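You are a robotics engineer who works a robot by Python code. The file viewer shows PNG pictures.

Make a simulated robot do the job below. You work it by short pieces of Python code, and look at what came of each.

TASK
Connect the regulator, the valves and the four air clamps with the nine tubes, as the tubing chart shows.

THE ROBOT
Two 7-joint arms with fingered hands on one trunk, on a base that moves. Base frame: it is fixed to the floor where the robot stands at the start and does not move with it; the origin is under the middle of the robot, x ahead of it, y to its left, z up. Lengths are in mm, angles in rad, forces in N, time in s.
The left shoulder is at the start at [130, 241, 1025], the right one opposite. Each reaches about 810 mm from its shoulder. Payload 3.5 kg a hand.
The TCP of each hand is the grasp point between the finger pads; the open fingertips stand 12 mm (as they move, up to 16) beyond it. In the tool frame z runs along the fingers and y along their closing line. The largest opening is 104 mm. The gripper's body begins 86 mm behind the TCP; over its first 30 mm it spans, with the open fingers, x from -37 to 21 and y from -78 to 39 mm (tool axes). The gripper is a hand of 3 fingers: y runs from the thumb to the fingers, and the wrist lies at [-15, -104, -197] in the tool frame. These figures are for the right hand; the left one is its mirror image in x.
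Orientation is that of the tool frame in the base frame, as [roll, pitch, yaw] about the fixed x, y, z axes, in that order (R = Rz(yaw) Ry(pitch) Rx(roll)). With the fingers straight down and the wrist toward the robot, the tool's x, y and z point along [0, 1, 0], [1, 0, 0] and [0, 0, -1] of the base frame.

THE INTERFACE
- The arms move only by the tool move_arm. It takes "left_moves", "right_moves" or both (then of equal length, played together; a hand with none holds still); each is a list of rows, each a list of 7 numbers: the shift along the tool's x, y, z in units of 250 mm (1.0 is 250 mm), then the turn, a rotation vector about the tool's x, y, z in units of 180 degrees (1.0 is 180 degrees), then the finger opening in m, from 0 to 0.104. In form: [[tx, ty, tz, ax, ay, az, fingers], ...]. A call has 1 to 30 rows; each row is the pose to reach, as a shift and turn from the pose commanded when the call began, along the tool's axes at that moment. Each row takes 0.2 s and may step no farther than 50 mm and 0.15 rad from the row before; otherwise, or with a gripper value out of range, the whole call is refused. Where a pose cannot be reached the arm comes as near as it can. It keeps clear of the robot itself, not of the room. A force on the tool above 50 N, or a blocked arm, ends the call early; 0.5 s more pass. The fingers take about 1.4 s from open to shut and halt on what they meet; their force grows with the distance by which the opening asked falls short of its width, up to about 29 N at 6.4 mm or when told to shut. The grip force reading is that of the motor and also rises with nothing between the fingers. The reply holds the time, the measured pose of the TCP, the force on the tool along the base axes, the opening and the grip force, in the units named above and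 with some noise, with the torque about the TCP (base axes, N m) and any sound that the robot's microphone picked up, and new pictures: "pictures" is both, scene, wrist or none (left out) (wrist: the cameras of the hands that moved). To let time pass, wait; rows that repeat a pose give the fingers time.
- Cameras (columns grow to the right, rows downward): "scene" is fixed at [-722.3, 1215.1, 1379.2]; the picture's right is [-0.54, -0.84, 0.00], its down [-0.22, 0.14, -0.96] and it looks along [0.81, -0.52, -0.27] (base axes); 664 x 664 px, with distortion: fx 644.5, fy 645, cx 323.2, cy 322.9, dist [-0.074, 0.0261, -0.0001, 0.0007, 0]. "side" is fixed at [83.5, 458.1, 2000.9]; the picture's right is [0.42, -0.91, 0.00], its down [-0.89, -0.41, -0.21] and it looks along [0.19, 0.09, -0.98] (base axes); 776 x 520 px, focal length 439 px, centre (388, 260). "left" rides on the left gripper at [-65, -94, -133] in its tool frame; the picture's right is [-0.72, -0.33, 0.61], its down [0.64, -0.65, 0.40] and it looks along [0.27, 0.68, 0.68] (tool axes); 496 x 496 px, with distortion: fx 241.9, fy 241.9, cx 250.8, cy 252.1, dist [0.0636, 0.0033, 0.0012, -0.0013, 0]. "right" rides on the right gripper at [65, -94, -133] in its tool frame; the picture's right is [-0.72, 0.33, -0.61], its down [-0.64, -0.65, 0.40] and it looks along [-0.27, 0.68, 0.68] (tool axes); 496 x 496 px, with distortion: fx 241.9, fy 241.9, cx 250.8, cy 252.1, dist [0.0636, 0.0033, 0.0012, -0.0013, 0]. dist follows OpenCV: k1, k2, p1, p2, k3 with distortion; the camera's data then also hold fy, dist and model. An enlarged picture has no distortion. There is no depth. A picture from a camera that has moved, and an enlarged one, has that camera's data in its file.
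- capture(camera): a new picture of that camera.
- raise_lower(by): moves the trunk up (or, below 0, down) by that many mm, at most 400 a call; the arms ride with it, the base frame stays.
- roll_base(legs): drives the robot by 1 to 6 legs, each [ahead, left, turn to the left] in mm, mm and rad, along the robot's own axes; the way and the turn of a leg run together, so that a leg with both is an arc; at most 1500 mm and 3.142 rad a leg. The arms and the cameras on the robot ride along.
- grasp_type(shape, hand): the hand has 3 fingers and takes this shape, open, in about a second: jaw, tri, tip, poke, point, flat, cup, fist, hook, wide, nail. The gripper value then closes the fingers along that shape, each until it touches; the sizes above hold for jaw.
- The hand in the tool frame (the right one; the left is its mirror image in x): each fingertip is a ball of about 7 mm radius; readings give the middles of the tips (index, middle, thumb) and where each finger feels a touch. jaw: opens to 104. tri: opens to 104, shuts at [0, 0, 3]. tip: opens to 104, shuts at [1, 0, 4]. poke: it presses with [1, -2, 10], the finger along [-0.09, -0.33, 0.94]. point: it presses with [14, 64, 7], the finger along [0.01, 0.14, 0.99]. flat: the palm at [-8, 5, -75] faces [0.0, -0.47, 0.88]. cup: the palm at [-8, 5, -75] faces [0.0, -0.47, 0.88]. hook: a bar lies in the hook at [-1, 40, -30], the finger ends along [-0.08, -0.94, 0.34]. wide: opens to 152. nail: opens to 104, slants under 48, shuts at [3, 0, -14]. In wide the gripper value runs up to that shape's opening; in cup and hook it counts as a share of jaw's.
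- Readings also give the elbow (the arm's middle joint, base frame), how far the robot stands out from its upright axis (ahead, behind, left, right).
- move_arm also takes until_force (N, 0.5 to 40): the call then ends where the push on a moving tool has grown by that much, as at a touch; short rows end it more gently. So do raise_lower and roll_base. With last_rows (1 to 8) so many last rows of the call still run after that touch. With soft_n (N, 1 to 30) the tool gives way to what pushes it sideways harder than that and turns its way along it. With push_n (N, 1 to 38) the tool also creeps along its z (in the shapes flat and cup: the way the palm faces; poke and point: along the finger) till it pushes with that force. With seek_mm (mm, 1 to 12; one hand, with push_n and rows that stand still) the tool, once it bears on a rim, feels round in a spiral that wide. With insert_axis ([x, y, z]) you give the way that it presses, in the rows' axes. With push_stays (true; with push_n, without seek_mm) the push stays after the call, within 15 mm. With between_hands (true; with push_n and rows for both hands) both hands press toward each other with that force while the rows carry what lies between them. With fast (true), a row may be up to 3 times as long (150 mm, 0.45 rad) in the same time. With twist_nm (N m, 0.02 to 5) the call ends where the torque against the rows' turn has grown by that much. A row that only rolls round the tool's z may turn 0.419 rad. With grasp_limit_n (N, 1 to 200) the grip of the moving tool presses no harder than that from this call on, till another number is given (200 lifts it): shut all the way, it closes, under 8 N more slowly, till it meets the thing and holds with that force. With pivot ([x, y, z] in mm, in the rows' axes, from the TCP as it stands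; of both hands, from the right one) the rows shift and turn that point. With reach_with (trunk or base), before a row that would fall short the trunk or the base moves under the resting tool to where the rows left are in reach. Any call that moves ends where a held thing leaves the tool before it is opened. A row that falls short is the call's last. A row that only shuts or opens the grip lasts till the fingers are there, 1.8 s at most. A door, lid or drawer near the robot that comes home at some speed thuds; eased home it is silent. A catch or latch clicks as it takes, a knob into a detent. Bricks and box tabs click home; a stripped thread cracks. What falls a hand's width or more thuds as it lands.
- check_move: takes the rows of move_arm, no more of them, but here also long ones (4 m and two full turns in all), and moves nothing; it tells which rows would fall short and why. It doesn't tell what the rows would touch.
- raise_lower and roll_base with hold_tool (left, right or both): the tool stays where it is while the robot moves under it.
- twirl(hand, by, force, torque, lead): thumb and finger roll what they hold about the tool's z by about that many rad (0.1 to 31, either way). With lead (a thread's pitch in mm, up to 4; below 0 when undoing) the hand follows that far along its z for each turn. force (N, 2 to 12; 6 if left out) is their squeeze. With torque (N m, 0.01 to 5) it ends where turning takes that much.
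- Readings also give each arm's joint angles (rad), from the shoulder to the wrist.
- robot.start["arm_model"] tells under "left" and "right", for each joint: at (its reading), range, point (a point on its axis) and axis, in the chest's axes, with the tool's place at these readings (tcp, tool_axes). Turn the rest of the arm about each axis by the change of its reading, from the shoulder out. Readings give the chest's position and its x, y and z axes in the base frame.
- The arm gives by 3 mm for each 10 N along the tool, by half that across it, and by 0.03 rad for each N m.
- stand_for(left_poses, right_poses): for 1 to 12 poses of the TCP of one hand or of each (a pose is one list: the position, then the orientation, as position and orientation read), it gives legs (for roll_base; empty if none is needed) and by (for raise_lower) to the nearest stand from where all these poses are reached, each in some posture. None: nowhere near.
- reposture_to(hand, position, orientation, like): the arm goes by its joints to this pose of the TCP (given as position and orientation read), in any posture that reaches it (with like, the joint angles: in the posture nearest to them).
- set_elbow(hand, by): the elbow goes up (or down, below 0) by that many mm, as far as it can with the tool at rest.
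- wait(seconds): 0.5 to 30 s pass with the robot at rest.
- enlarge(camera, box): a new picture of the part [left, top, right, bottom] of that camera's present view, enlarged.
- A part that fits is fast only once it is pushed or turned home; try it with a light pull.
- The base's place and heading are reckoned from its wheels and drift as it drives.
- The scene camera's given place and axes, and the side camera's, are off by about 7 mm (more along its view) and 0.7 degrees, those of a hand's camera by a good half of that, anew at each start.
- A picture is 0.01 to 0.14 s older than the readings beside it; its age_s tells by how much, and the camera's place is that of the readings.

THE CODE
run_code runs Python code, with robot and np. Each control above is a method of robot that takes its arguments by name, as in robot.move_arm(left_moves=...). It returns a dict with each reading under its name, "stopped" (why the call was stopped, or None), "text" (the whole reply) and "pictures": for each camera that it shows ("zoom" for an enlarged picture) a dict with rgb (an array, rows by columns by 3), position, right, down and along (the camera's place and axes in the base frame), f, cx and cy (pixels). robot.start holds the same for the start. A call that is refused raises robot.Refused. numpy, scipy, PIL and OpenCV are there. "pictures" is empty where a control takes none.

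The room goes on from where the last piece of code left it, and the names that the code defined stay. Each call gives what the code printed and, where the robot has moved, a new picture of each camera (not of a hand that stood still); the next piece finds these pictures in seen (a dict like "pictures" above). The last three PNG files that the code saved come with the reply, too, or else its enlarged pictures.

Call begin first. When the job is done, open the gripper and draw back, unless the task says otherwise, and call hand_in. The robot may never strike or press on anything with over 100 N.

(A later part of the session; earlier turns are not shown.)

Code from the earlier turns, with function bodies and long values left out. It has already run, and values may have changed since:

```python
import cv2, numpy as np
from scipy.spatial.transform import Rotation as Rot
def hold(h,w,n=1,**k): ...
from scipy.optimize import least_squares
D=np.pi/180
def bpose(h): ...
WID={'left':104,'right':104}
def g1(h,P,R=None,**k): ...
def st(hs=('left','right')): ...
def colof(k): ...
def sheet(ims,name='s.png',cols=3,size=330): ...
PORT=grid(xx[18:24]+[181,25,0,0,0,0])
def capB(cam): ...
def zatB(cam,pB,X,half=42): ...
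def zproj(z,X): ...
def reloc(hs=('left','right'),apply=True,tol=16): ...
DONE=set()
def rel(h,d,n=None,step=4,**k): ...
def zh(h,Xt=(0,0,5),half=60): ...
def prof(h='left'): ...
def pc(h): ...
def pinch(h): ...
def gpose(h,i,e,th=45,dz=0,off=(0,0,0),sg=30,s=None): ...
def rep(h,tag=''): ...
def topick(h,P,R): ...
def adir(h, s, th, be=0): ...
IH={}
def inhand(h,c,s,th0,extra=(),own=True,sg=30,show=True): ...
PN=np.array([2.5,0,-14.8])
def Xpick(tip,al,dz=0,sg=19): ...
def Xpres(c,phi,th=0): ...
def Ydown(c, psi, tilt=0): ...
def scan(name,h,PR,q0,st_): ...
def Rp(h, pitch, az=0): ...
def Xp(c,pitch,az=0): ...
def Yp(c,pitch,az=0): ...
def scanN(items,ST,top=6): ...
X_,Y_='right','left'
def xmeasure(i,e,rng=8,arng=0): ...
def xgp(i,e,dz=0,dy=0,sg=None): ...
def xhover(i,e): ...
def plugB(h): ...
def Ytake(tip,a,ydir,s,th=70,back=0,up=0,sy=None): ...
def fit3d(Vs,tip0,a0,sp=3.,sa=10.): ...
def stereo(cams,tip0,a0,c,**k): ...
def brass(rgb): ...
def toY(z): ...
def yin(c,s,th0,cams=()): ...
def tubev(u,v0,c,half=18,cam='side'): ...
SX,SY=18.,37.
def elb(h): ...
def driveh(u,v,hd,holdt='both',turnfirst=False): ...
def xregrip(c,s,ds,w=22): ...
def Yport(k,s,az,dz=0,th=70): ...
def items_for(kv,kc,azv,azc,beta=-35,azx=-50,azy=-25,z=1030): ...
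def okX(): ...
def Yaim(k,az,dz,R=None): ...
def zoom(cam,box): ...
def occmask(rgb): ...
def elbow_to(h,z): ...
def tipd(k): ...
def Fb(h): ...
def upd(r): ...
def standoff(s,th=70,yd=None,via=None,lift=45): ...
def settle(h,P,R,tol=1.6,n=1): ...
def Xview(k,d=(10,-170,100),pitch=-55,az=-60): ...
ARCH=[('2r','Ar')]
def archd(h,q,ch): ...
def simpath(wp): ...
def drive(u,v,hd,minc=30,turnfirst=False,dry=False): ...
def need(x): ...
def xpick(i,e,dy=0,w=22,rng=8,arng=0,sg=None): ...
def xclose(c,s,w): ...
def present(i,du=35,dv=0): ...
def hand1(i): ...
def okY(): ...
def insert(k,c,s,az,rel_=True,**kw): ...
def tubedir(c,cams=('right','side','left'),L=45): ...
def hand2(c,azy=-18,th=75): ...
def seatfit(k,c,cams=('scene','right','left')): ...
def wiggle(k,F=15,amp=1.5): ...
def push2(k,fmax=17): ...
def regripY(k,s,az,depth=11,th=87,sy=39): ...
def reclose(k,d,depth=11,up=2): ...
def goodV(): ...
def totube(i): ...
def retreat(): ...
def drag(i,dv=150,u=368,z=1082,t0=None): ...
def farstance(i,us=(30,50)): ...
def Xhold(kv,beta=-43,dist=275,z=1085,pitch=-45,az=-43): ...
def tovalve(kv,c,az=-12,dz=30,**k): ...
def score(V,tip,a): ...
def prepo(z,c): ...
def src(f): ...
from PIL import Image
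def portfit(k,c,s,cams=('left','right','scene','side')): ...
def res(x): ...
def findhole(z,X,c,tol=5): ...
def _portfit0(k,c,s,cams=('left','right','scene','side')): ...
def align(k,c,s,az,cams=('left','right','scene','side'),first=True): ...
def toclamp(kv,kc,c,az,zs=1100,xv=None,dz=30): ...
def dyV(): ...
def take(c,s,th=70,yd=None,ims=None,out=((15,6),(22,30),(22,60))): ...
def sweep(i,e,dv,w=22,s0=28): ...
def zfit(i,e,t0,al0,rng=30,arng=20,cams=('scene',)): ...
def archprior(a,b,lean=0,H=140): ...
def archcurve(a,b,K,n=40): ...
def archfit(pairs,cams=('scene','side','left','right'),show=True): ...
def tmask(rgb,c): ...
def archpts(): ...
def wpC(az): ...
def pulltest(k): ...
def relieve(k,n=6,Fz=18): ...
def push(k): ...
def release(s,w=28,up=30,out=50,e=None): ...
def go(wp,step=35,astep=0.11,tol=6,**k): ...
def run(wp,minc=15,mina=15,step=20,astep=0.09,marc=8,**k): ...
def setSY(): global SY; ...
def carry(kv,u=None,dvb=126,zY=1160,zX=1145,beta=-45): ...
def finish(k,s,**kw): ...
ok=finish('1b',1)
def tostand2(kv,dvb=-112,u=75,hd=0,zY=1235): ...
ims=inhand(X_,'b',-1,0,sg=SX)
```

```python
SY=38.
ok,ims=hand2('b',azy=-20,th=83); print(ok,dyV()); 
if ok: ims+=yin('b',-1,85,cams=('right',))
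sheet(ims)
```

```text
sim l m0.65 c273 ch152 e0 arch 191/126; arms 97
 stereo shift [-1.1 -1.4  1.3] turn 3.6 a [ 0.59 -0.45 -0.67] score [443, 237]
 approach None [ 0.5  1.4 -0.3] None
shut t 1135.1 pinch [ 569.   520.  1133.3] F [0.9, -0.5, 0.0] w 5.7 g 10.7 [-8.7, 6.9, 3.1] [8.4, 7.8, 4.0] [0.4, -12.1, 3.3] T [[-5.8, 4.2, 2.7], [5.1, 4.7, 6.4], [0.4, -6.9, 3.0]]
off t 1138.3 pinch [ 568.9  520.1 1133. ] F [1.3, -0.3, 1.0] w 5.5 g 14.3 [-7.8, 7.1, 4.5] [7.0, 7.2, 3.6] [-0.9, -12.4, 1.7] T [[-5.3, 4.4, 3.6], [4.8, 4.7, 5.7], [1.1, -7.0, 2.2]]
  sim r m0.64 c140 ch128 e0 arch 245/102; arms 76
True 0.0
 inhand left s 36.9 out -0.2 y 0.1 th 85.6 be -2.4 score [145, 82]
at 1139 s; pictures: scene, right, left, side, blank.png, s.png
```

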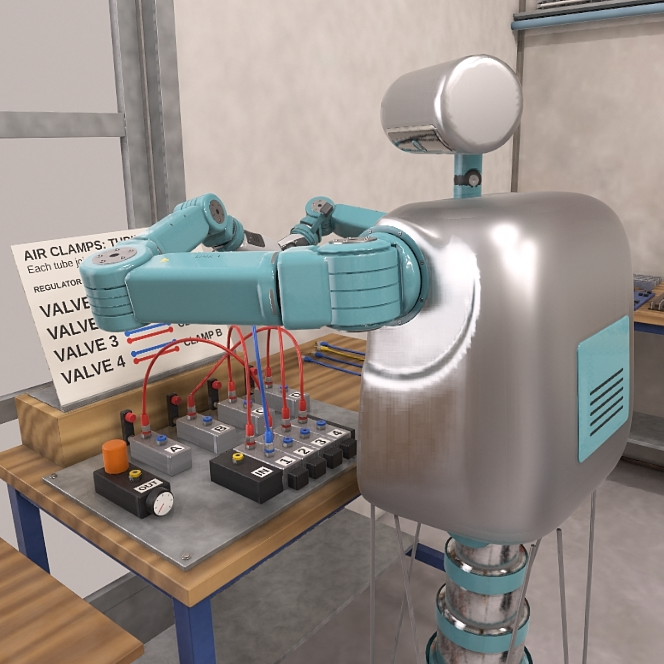

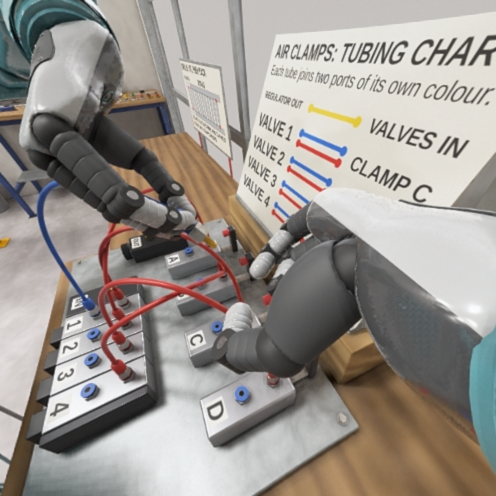

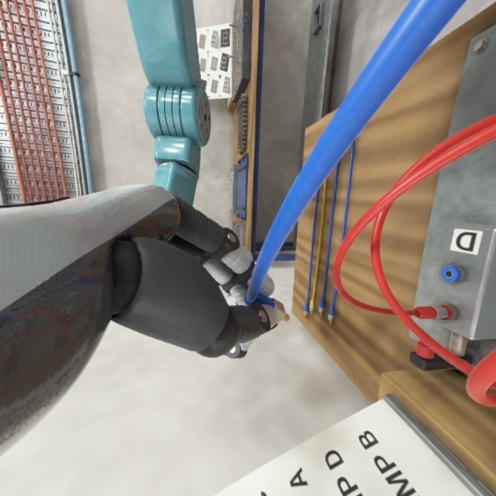

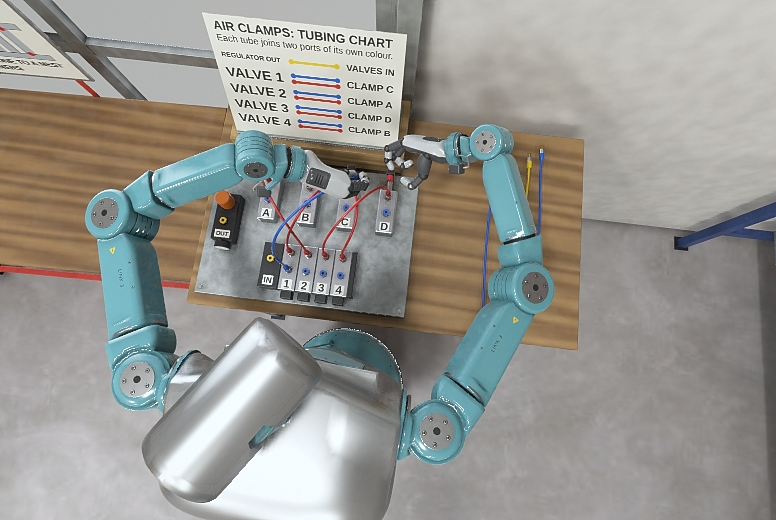

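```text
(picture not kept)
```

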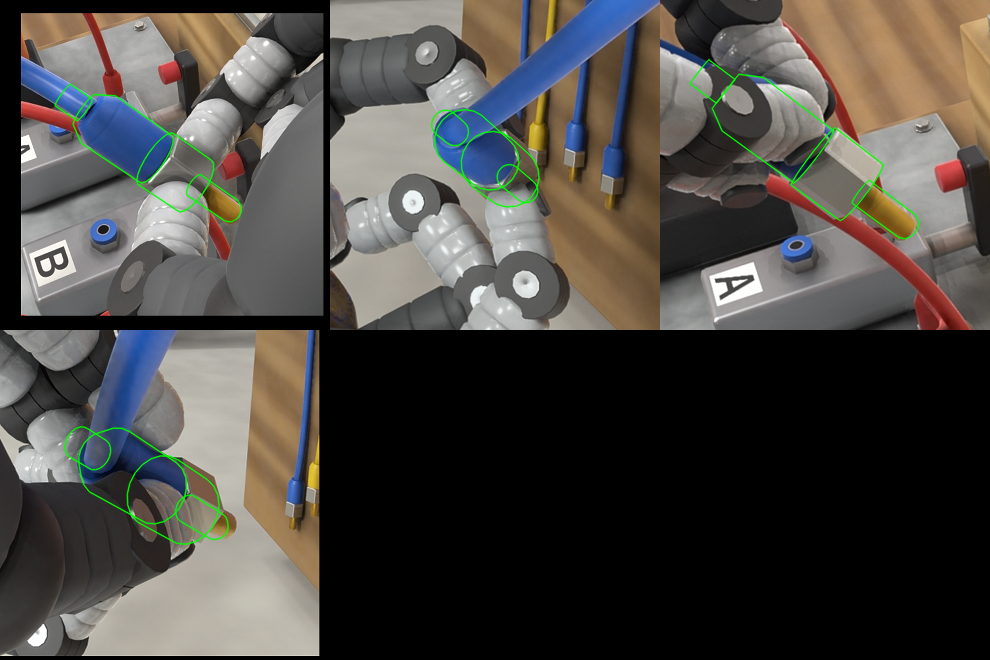

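```python
az=8; P,R=Yaim('Cb',az,30)
W=[(P+[-26,4,170],R),(P+[-26,4,70],R),(P+[-14,2,25],R),(P,R)]
need(run({Y_:[W[0]],X_:[Xp([610,375,1085],-50,-55)]},mina=0,step=15)); elbow_to(Y_,1240); need(okY())
ok=run({Y_:[W[1]]},step=8,minc=5,marc=-99,until_force=4); elbow_to(Y_,1220); rep(Y_)
def look3(X,fs=(70,130,75)):
    out=[]
    for cam,h in zip(('side','right','scene'),fs):
        z=zatB(cam,capB(cam),np.array(X,float),h)
        if z is not None: out.append(cv2.resize(z['rgb'],(520,520)))
    Image.fromarray(np.hstack(out)).save('a.png')
look3(PORT['Cb']+[-20,10,110])
```

```text
sim l m0.80 c231 ch130 e0 arch 147/85; r m0.65 c139 ch138 e0 arch 264/109; arms 97
 elbow left [ 403.  913. 1279.]
  sim l m0.89 c161 ch133 e0 arch 104/-1; arms 159
 elbow left [ 404.  920. 1230.]
 t 1146.5 pinch [ 547.1  570.5 1040.2] F [-0.3, 0.0, -0.2] w 3.2 g 14.4 [-9.7, 7.3, 4.2] [8.7, 7.0, 4.3] [-0.6, -11.1, 3.3] T [[-6.4, 4.5, 3.5], [3.9, 5.4, 5.4], [-0.6, -6.2, 3.7]]
at 1147 s; pictures: scene, right, left, side, blank.png, a.png
```

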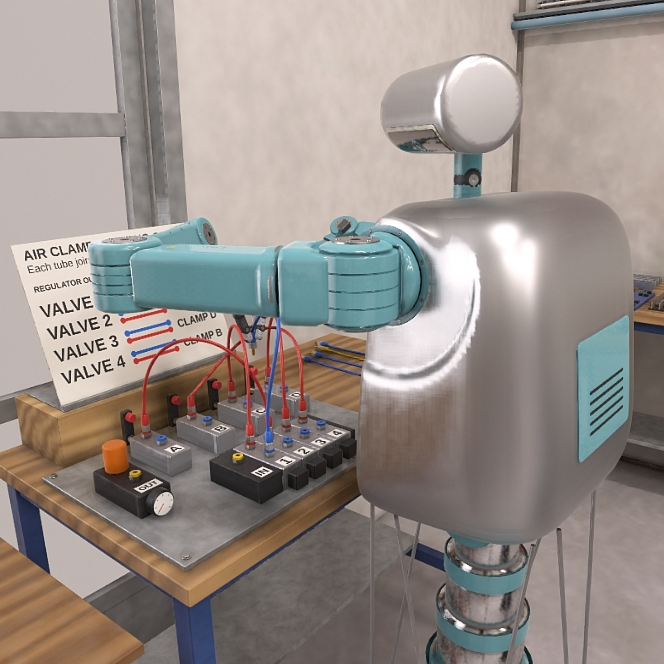

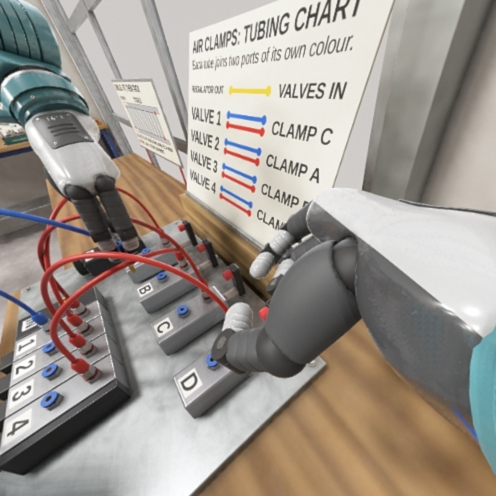

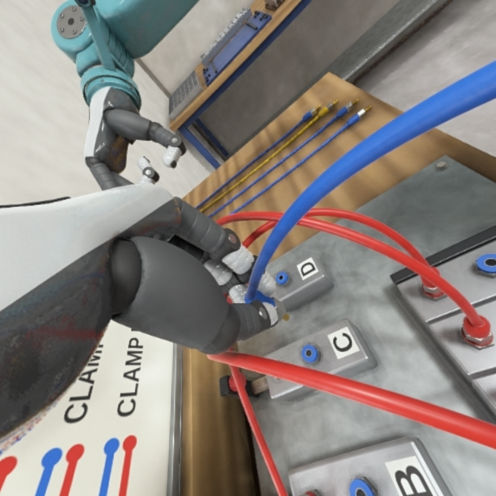

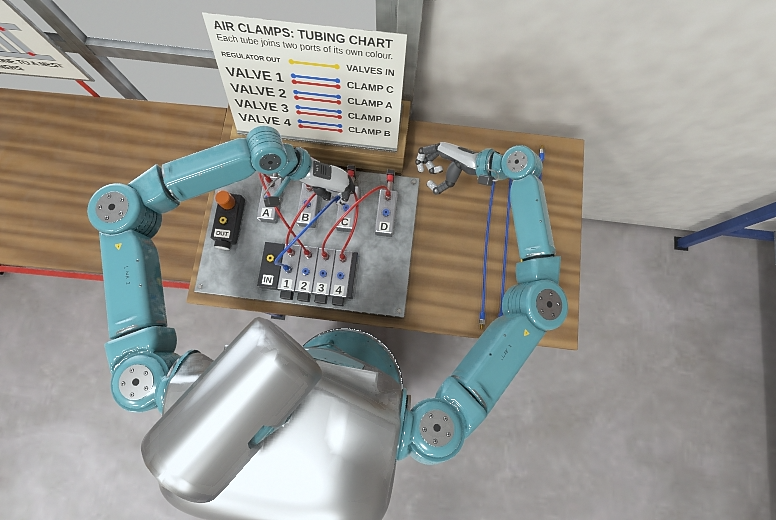

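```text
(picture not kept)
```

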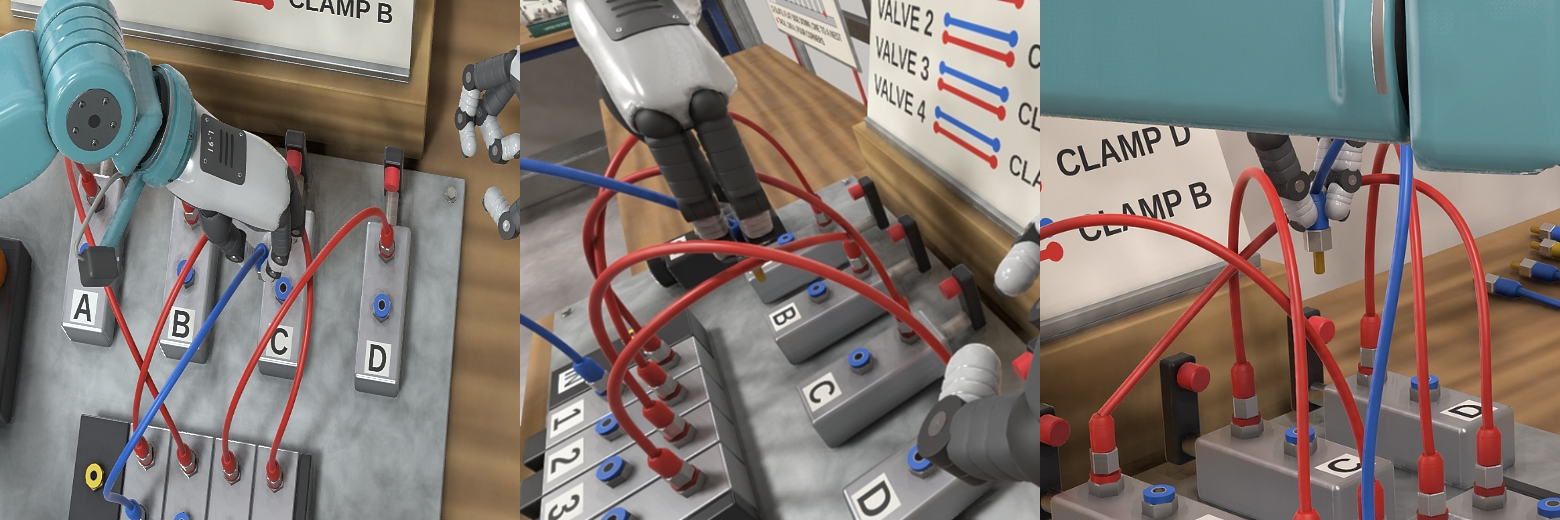

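```python
ok=run({Y_:W[2:]},step=6,minc=5,marc=-99,until_force=4); elbow_to(Y_,1210); rep(Y_); need(okY())
need(run({X_:[Xview('Cb',(35,-190,115))]},step=15))
ims=portfit('Cb','b',-1); sheet(ims); look3(PORT['Cb']+[-20,10,90])
```

```text
sim l m0.86 c91 ch127 e0 arch 42/-14; arms 157
 elbow left [ 414.  894. 1206.]
 t 1150.9 pinch [574.6 563.5 968.8] F [-0.4, -0.4, 0.8] w 3.2 g 14.1 [-10.0, 6.1, 3.6] [8.7, 7.0, 4.3] [-0.6, -11.1, 3.3] T [[-5.7, 4.1, 4.0], [4.6, 5.1, 4.7], [-0.3, -6.2, 3.6]]
  sim r m0.64 c99 ch149 e0 arch 257/96; arms 145
 portfit Cb tip-port [-1.5 -2.3 31.2] tilt [-3.   0.1] s 35.6 [-0.3  0.7] [('left', (0.5799999833106995, 0.2, -0.5)), ('side', (0.8500000238418579, -0.0, 0.2))] [135, 129]
at 1153 s; pictures: scene, right, left, side, s.png, blank.png, a.png
```

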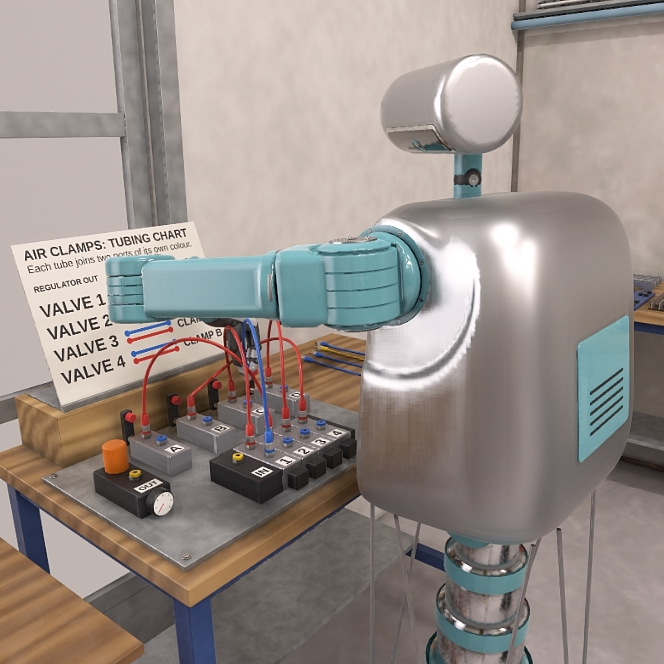

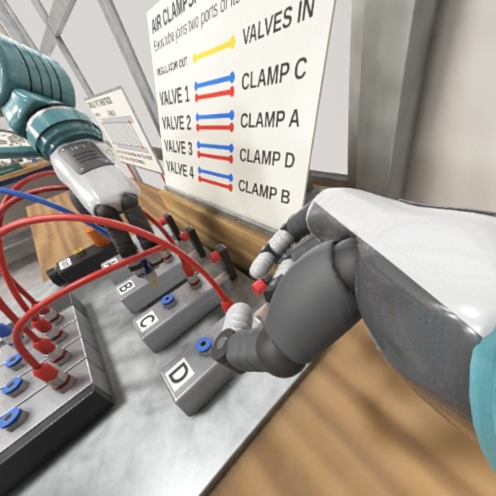

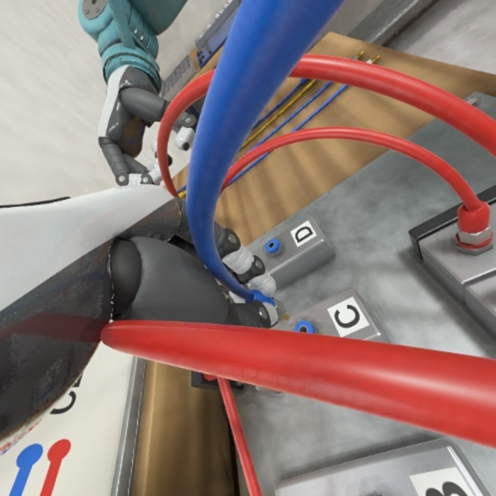

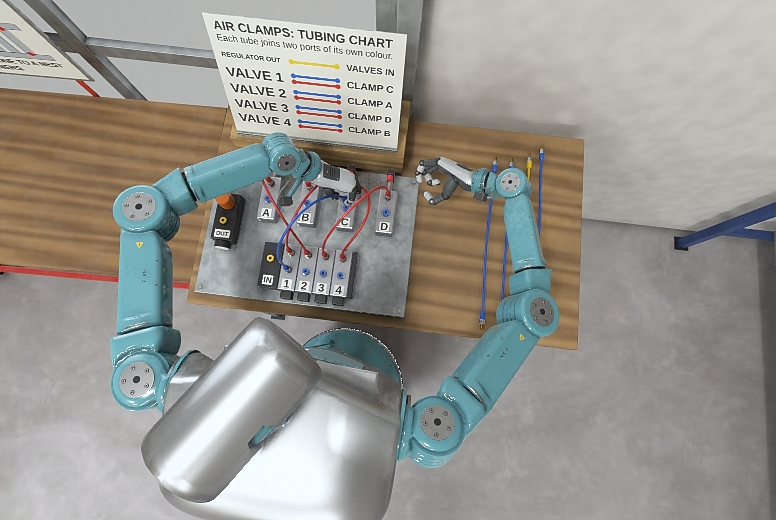

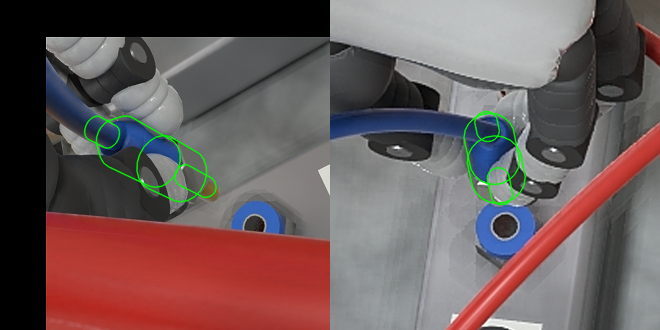

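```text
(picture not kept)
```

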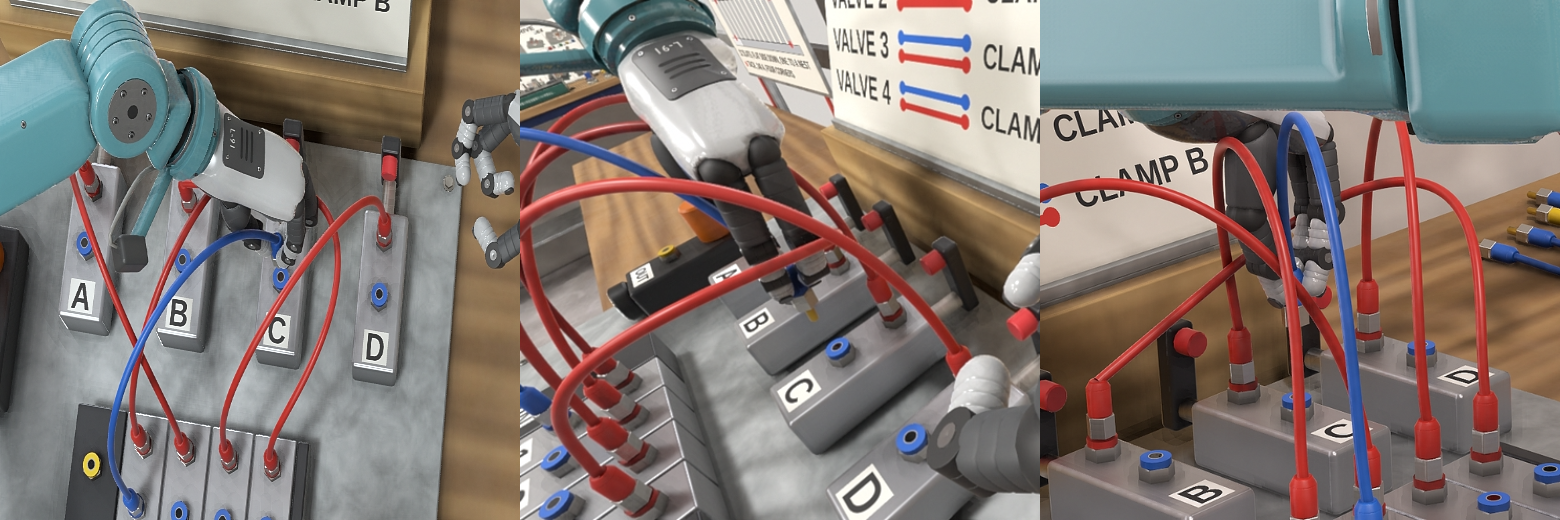

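```python
g1(Y_,*Yaim('Cb',az,14),step=5,until_force=4); upd(robot.wait(seconds=0.8))
def closeup(k,cams=('left','right','scene','side')):
    global ZS; ZS={}; out=[]
    for cam in cams:
        z=zatB(cam,capB(cam),PORT[k]+[0,0,14],{'left':42,'right':32,'scene':20,'side':22}[cam])
        if z is None: continue
        sc_=400/z['rgb'].shape[0]; b=findhole(z,PORT[k],colof(k)); ZS[cam]=(z,sc_,b)
        im=cv2.resize(z['rgb'],None,fx=sc_,fy=sc_)[:400,:400].copy() if cam!='side' else cv2.resize(z['rgb'],None,fx=sc_,fy=sc_)[:400,:400].copy()
        im=np.pad(im,((0,400-im.shape[0]),(0,400-im.shape[1]),(0,0)))
        h=(zproj(z,PORT[k]).ravel()+(b[0] if b else 0))*sc_; t=(zproj(z,plugB(Y_)[0]).ravel()+(b[0] if b else 0))*sc_
        cv2.circle(im,tuple(np.round(h).astype(int)),2,(0,255,0),-1); cv2.circle(im,tuple(np.round(t).astype(int)),2,(255,0,255),-1); out.append(im); print(cam,'hole',h.round(1),'tip(model)',t.round(1),b and round(b[1],2))
    Image.fromarray(np.hstack(out)).save('a.png')
closeup('Cb'); rep(Y_); print(tipd('Cb'))
```

```text
left hole [250.5 224.4] tip(model) [225.2 213.1] 0.92
right hole [227.4 240.8] tip(model) [191. 203.] 0.98
scene hole [205.8 260.4] tip(model) [199.6 212.2] None
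side hole [300.8 213.9] tip(model) [286.9 204.4] 0.59
 t 1155.2 pinch [572.8 568.7 950.2] F [0.9, -1.0, 0.0] w 3.2 g 14.2 [-10.0, 6.1, 3.6] [8.7, 7.0, 4.3] [-0.6, -11.1, 3.3] T [[-5.9, 4.0, 3.9], [5.4, 5.6, 4.8], [-0.5, -5.8, 2.6]]
[-1.68  2.63 12.59]
at 1155 s; pictures: scene, left, side, blank.png, a.png
```

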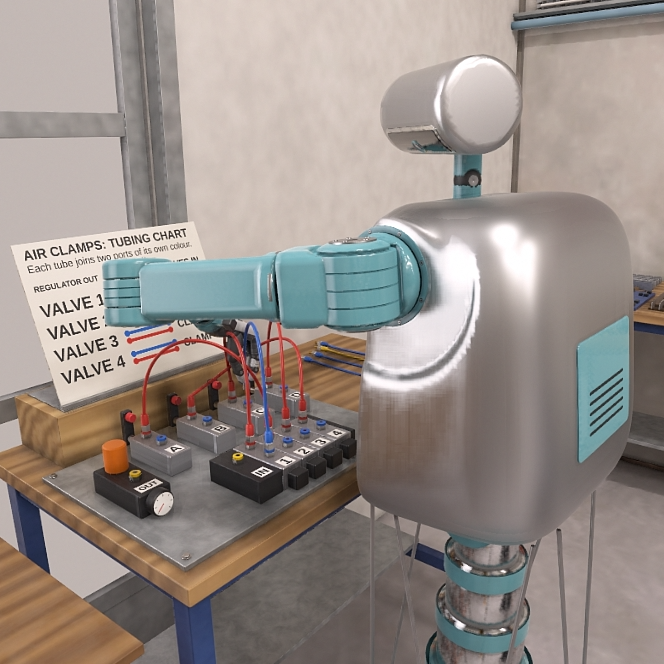

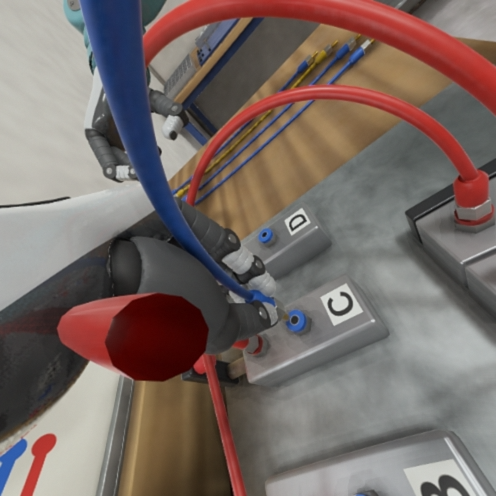

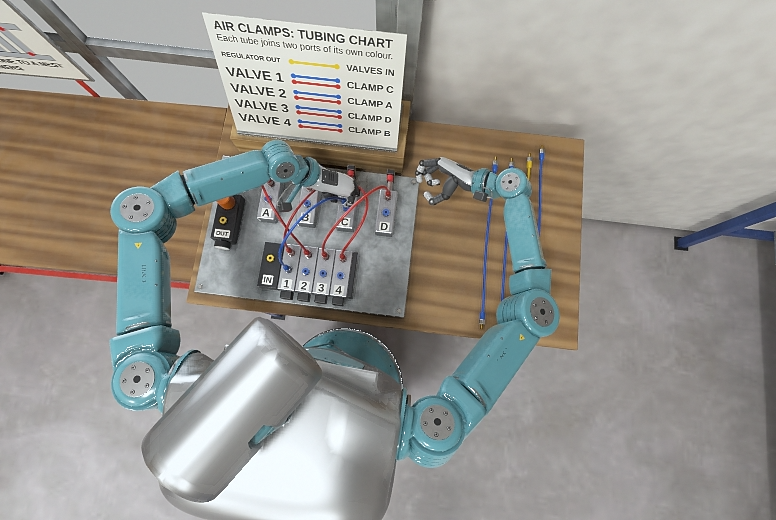

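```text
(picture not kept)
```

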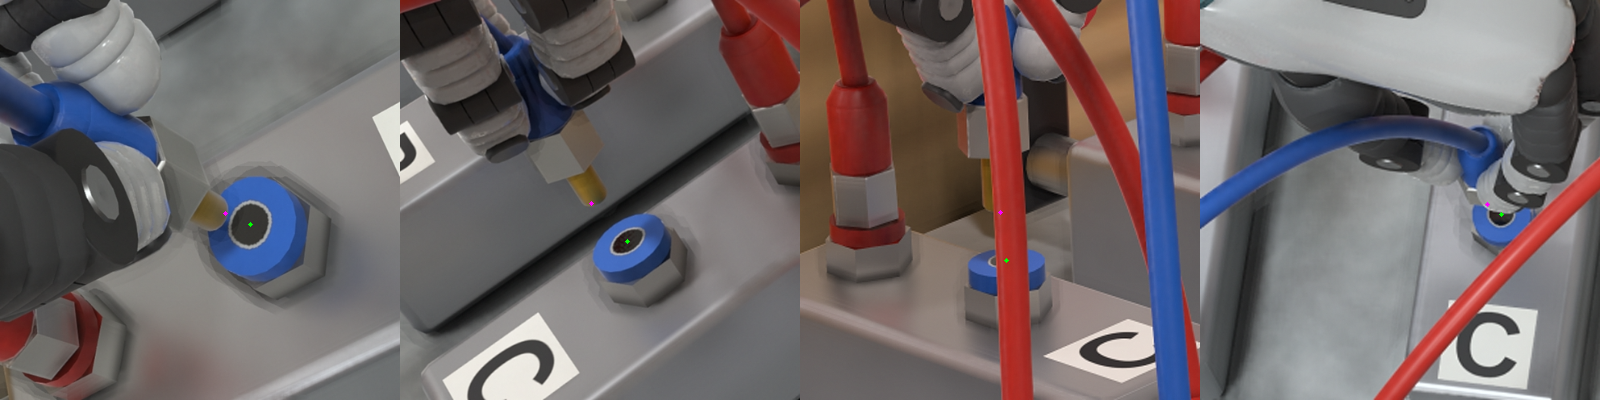

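```python
def mantri(k,tips,set_=True):
    def res(x):
        out=[]
        for cam,t in tips.items():
            z,sc_,b=ZS[cam]; out+=list(((zproj(z,PORT[k]+x).ravel()+(b[0] if b else 0))-np.array(t)/sc_)/(z['f']/np.linalg.norm(PORT[k]-z['position'])))
        return np.array(out)
    s=least_squares(res,[0,0,12]); print('tip',s.x.round(2),'res',res(s.x).round(2))
    if set_:
        P,R=bpose(Y_); IH[Y_]=(R.T@(PORT[k]+s.x-P),IH[Y_][1],IH[Y_][2])
    return s.x
x=mantri('Cb',{'left':(213,215),'right':(193,196),'scene':(195.5,209)})
rel(Y_,[-x[0],-x[1],11-x[2]],n=2); upd(robot.wait(seconds=0.8)); closeup('Cb')
```

```text
tip [-0.38  2.7  13.58] res [ 0.46  0.06  0.26  0.08 -0.11 -0.49]
left hole [248.  223.2] tip(model) [205.  197.6] 0.95
right hole [227.3 240.8] tip(model) [207.4 206.2] 0.98
scene hole [205.8 260.4] tip(model) [205.4 206.4] None
side hole [300.5 213. ] tip(model) [301.4 198.1] None
at 1157 s; pictures: scene, side, blank.png, a.png
```

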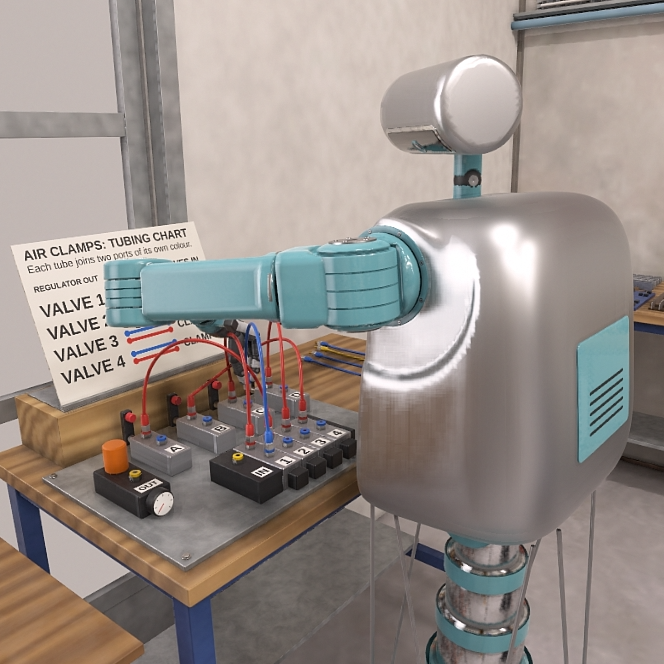

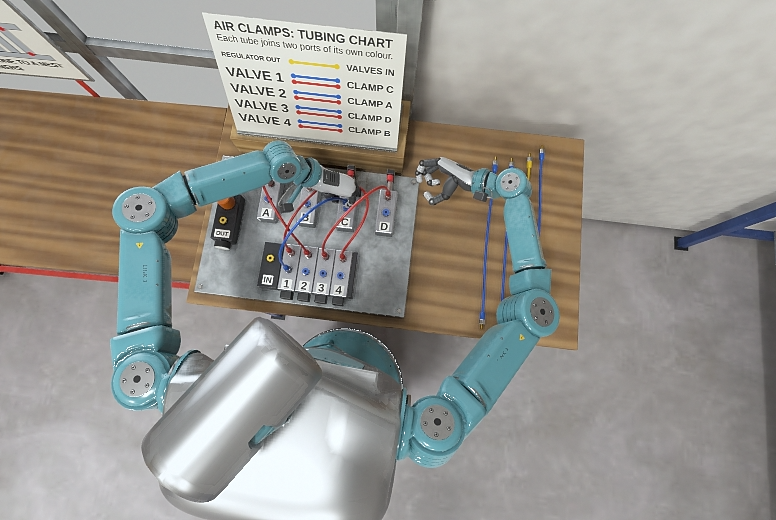

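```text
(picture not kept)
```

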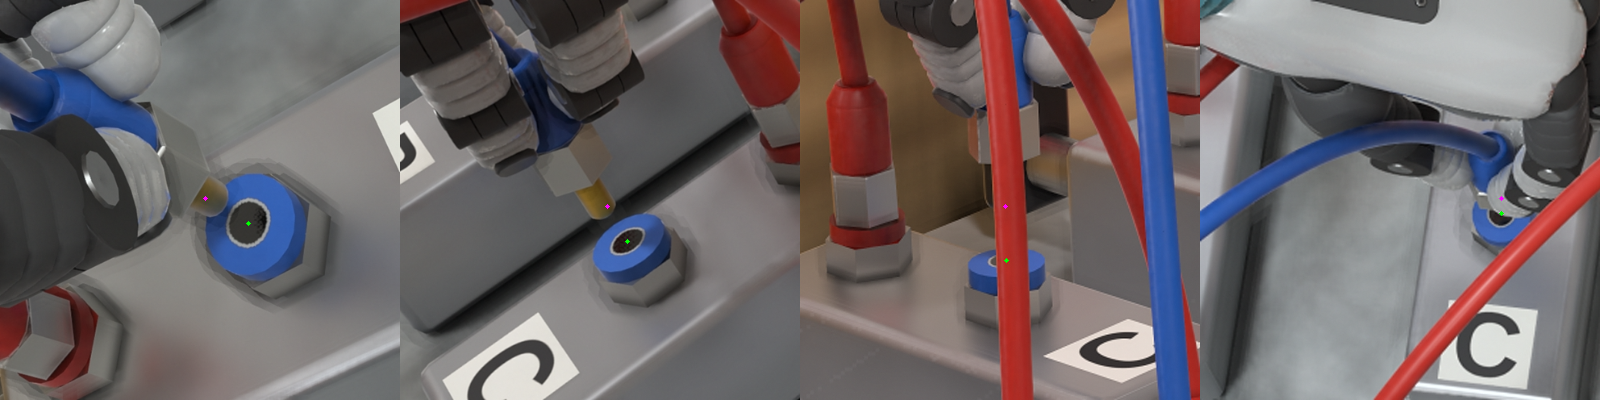

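```python
x=mantri('Cb',{'left':(212,201),'right':(202,208),'scene':(205.5,215)})
ok=np.hypot(*x[:2])<1.6 and push('Cb'); print(ok)
if ok: print(pulltest('Cb')); DONE.add('Cb')
rep(Y_); sheet(seatfit('Cb','b',('scene','right','left')))
```

```text
tip [-0.45 -0.16 11.41] res [ 0.45  0.21  0.25  0.22 -0.08 -0.63]
 entry touch [-0.2 -0.7 -3.3] [0.7 0.7 0.2]
  HEARD snap
 push depth/N -4/5 -6/4 -7/4 -7/8 -7/10 -8/11 -10/13 -11/14 -16/11 -16/15 [-1.4  1.7 14.9] [0.04, -0.04, -0.04]
True
 pull -5.1 N (peak -3.5), tip depth -13.2
True
 t 1168.6 pinch [573.5 565.5 924.1] F [0.5, 0.5, -1.9] w 3.6 g 14.2 [-10.2, 6.6, 4.7] [8.9, 8.5, 5.2] [-0.8, -11.0, 2.2] T [[-5.6, 3.9, 4.6], [5.0, 5.0, 5.8], [1.1, -5.5, 3.0]]
at 1169 s; pictures: scene, left, side, blank.png, s.png
```

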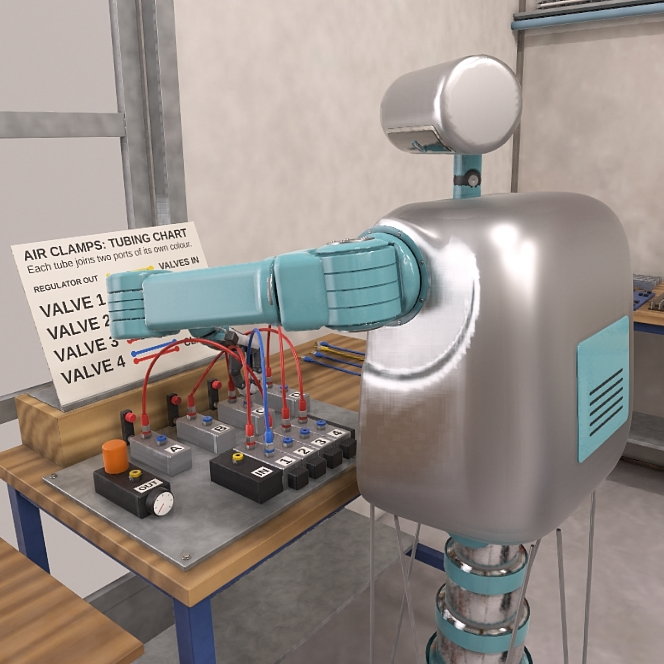

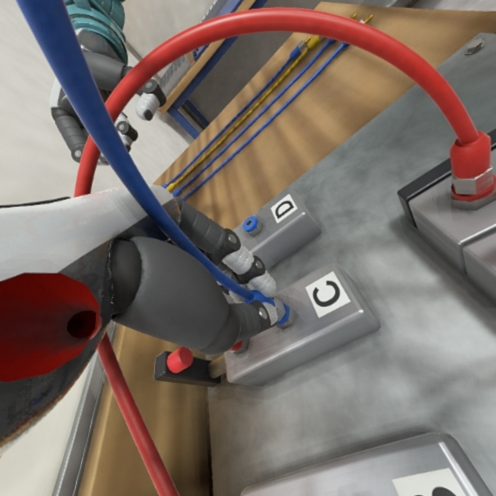

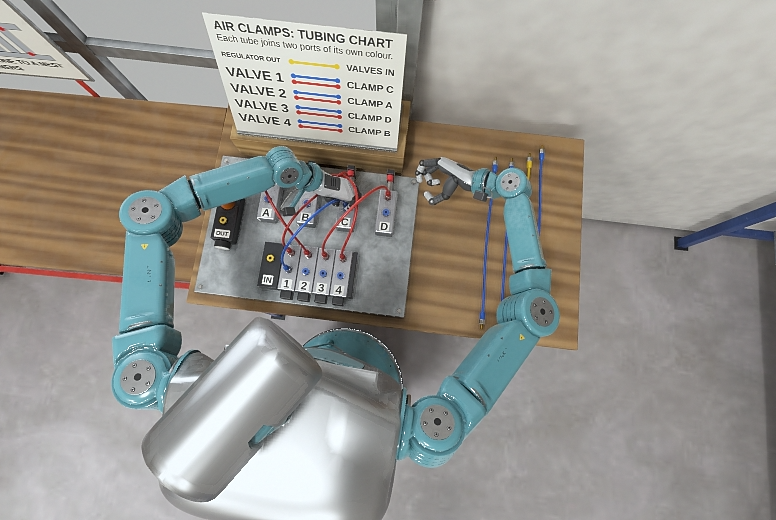

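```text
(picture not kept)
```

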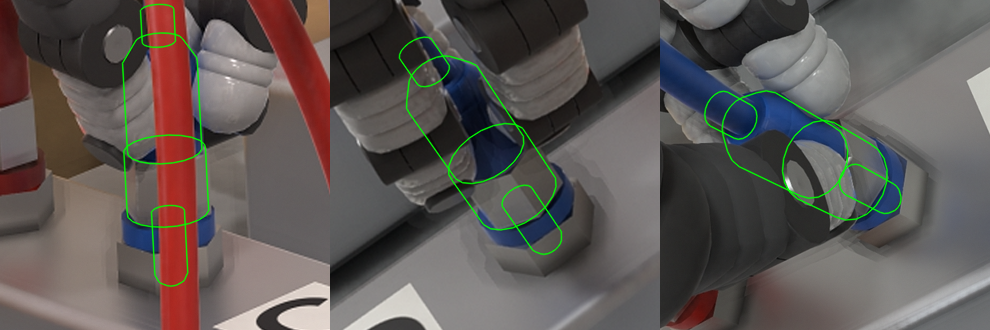

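```python
def releaseB(w=26,back=14,top=1120):
    WID[Y_]=w; hold(Y_,w,2); P,R=bpose(Y_); e=R[:,0].copy(); e[2]=0; e/=np.linalg.norm(e); log=[]
    for dz,b in((16,0.35),(45,1),(80,1),(120,1),(top-P[2],1)):
        ok=go({Y_:[(P+[0,0,dz]+e*back*b,R)]},step=7,until_force=4); log.append(Fb(Y_).round(1).tolist())
        if not ok: break
    print(' out',log); return ok
ok=releaseB(); ARCH.append(('1b','Cb')); look3(PORT['Cb']+[-20,10,110])
```

```text
STOPPED stopped in row 5 (left hand): the force on the tool changed by as much as was asked; the commanded pose now lies on the row's line, as far along as the tool got
 out [[-0.1, 1.5, -0.5], [-1.1, 1.4, -2.0]]
at 1173 s; pictures: scene, left, side, blank.png, a.png
```

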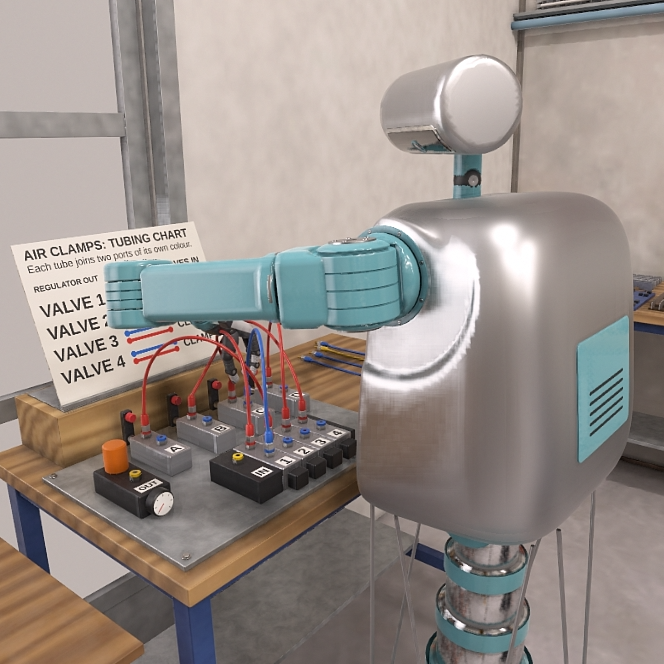

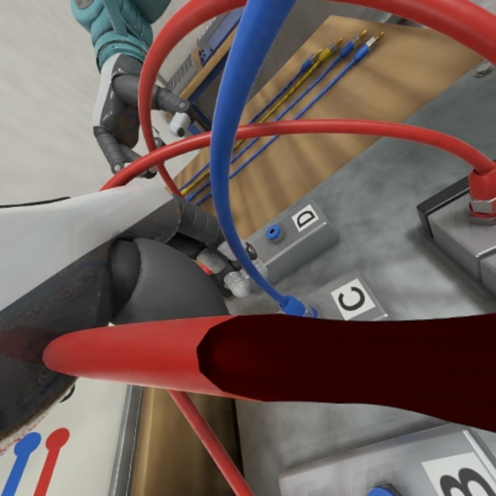

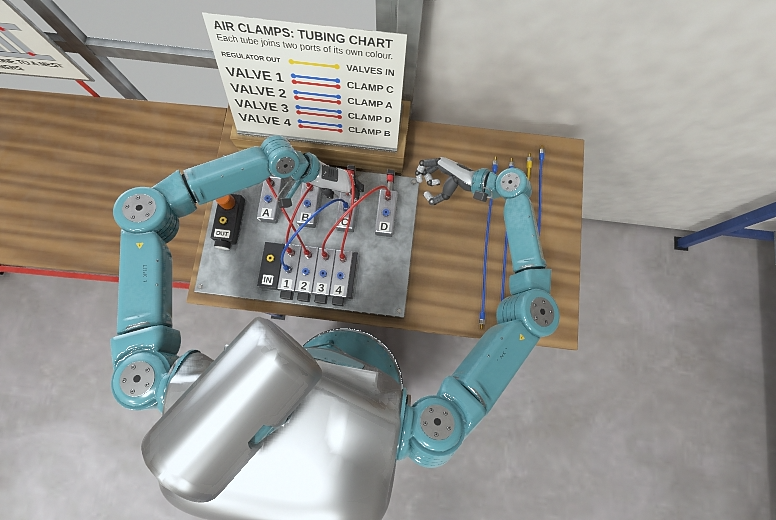

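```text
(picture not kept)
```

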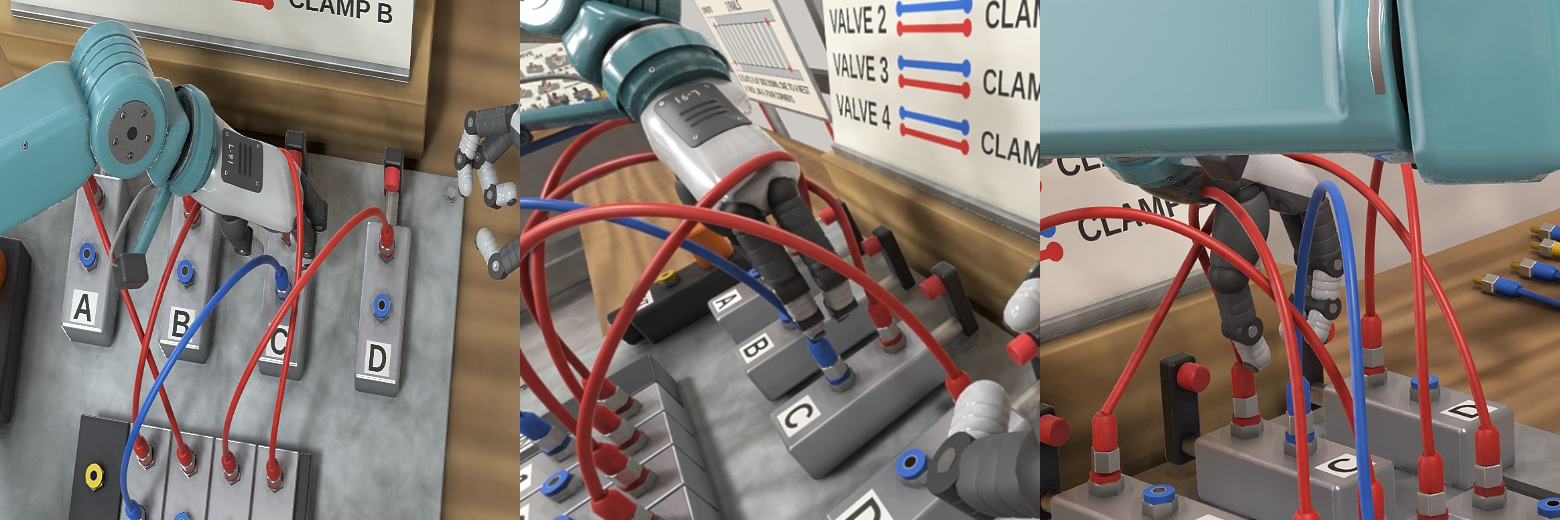

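```python
rep(Y_); r=rel(Y_,[0,6,-4],step=3); r=rel(Y_,[2,24,0],step=4,until_force=4); print(r['stopped']); upd(robot.wait(seconds=0.6)); rep(Y_); look3(PORT['Cb']+[0,10,120])
```

```text
t 1172.9 pinch [583.9 567.8 953.7] F [-1.5, 1.0, -2.0] w 26.8 g 0.1 [-8.7, 20.5, 4.8] [9.0, 19.9, 3.8] [-0.7, -21.2, 2.7] T None
None
 t 1176.7 pinch [585.  595.6 949.8] F [-0.7, -0.6, -0.3] w 26.7 g 0.0 [-8.0, 16.5, 3.3] [9.0, 19.9, 3.8] [-0.7, -21.2, 2.7] T None
at 1177 s; pictures: scene, left, side, blank.png, a.png
```

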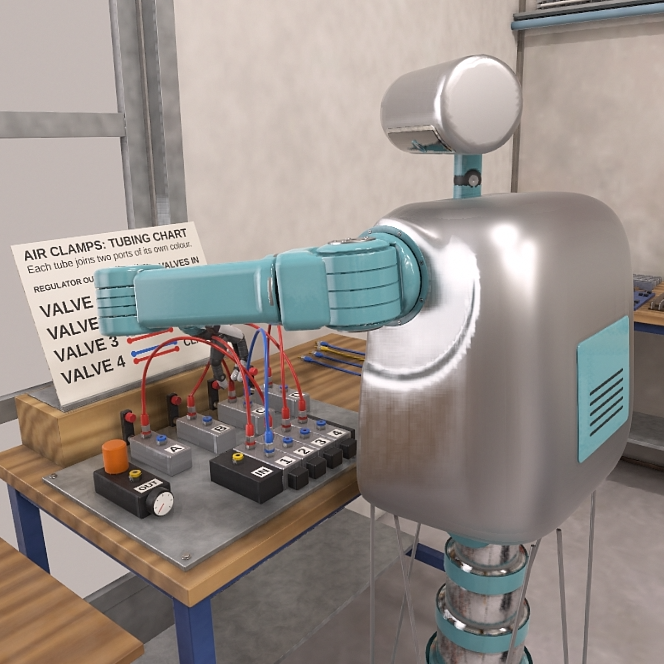

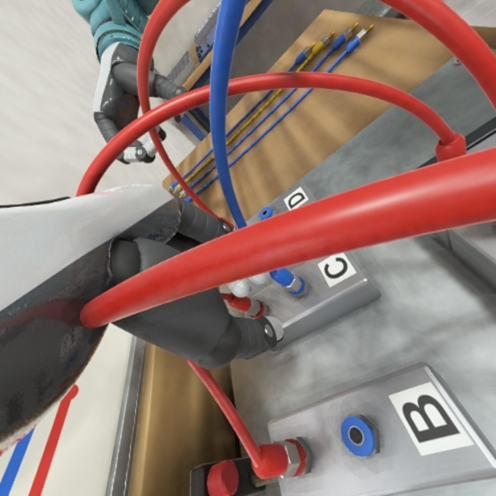

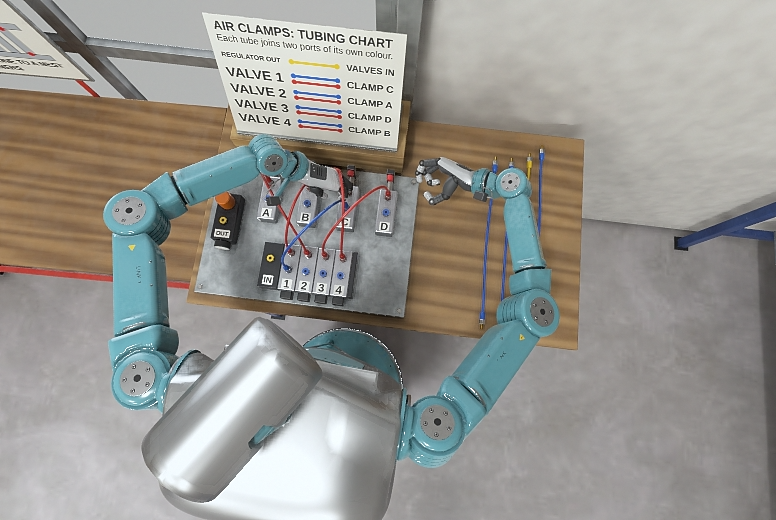

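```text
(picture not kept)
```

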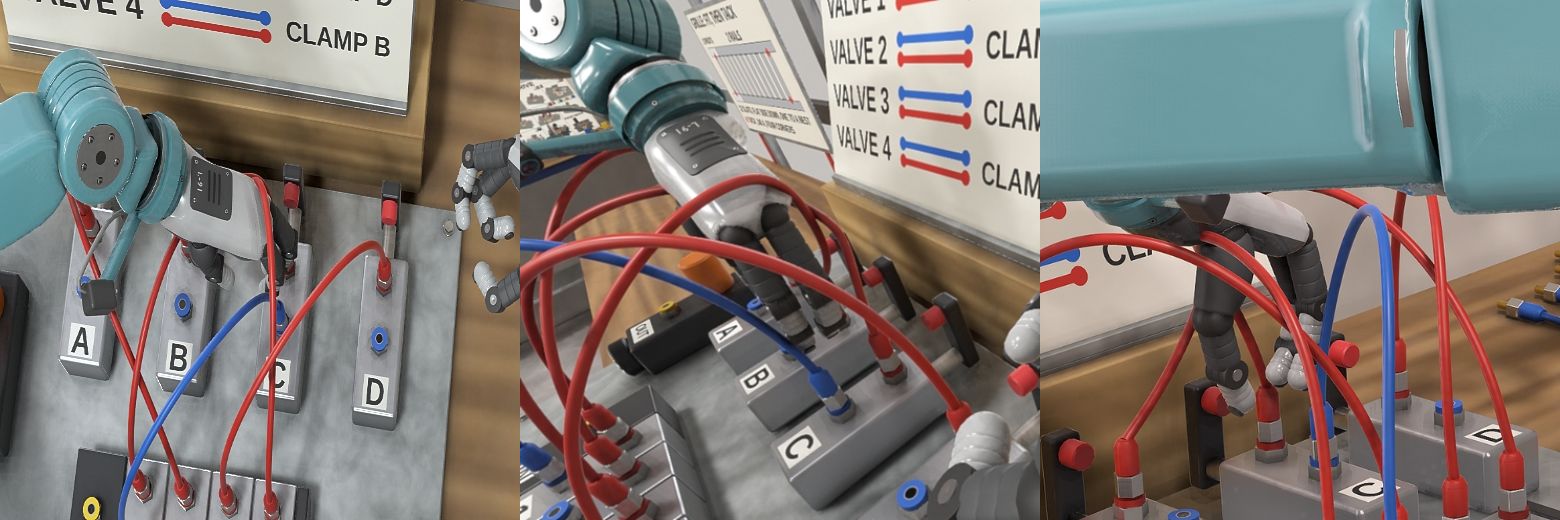

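```python
P,R=bpose(Y_); K=P+R@[0,25,-90]
def about(K,ang,d,P=P,R=R):
    Qr=Rot.from_rotvec(np.array([ang*D,0,0])).as_matrix(); return K+Qr@(P-K)+np.array(d,float),Qr@R
wp={Y_:[about(K,6,[-2,14,10]),about(K,13,[-5,28,24])]}
ok=run(wp,step=5,astep=0.03,marc=-99,until_force=4); upd(robot.wait(seconds=0.6)); rep(Y_); look3(PORT['Cb']+[0,30,130])
```

```text
sim l m0.86 c79 ch138 e0 arch 45/-17; arms 190
STOPPED stopped in row 12 (left hand): the force on the tool changed by as much as was asked; the commanded pose now lies on the row's line, as far along as the tool got
 t 1180.5 pinch [578.7 640.1 977.6] F [-1.1, -0.9, -3.0] w 27.5 g 0.0 [-8.0, 20.1, 3.6] [9.0, 19.9, 3.8] [-0.7, -21.2, 2.7] T None
at 1181 s; pictures: scene, left, side, blank.png, a.png
```

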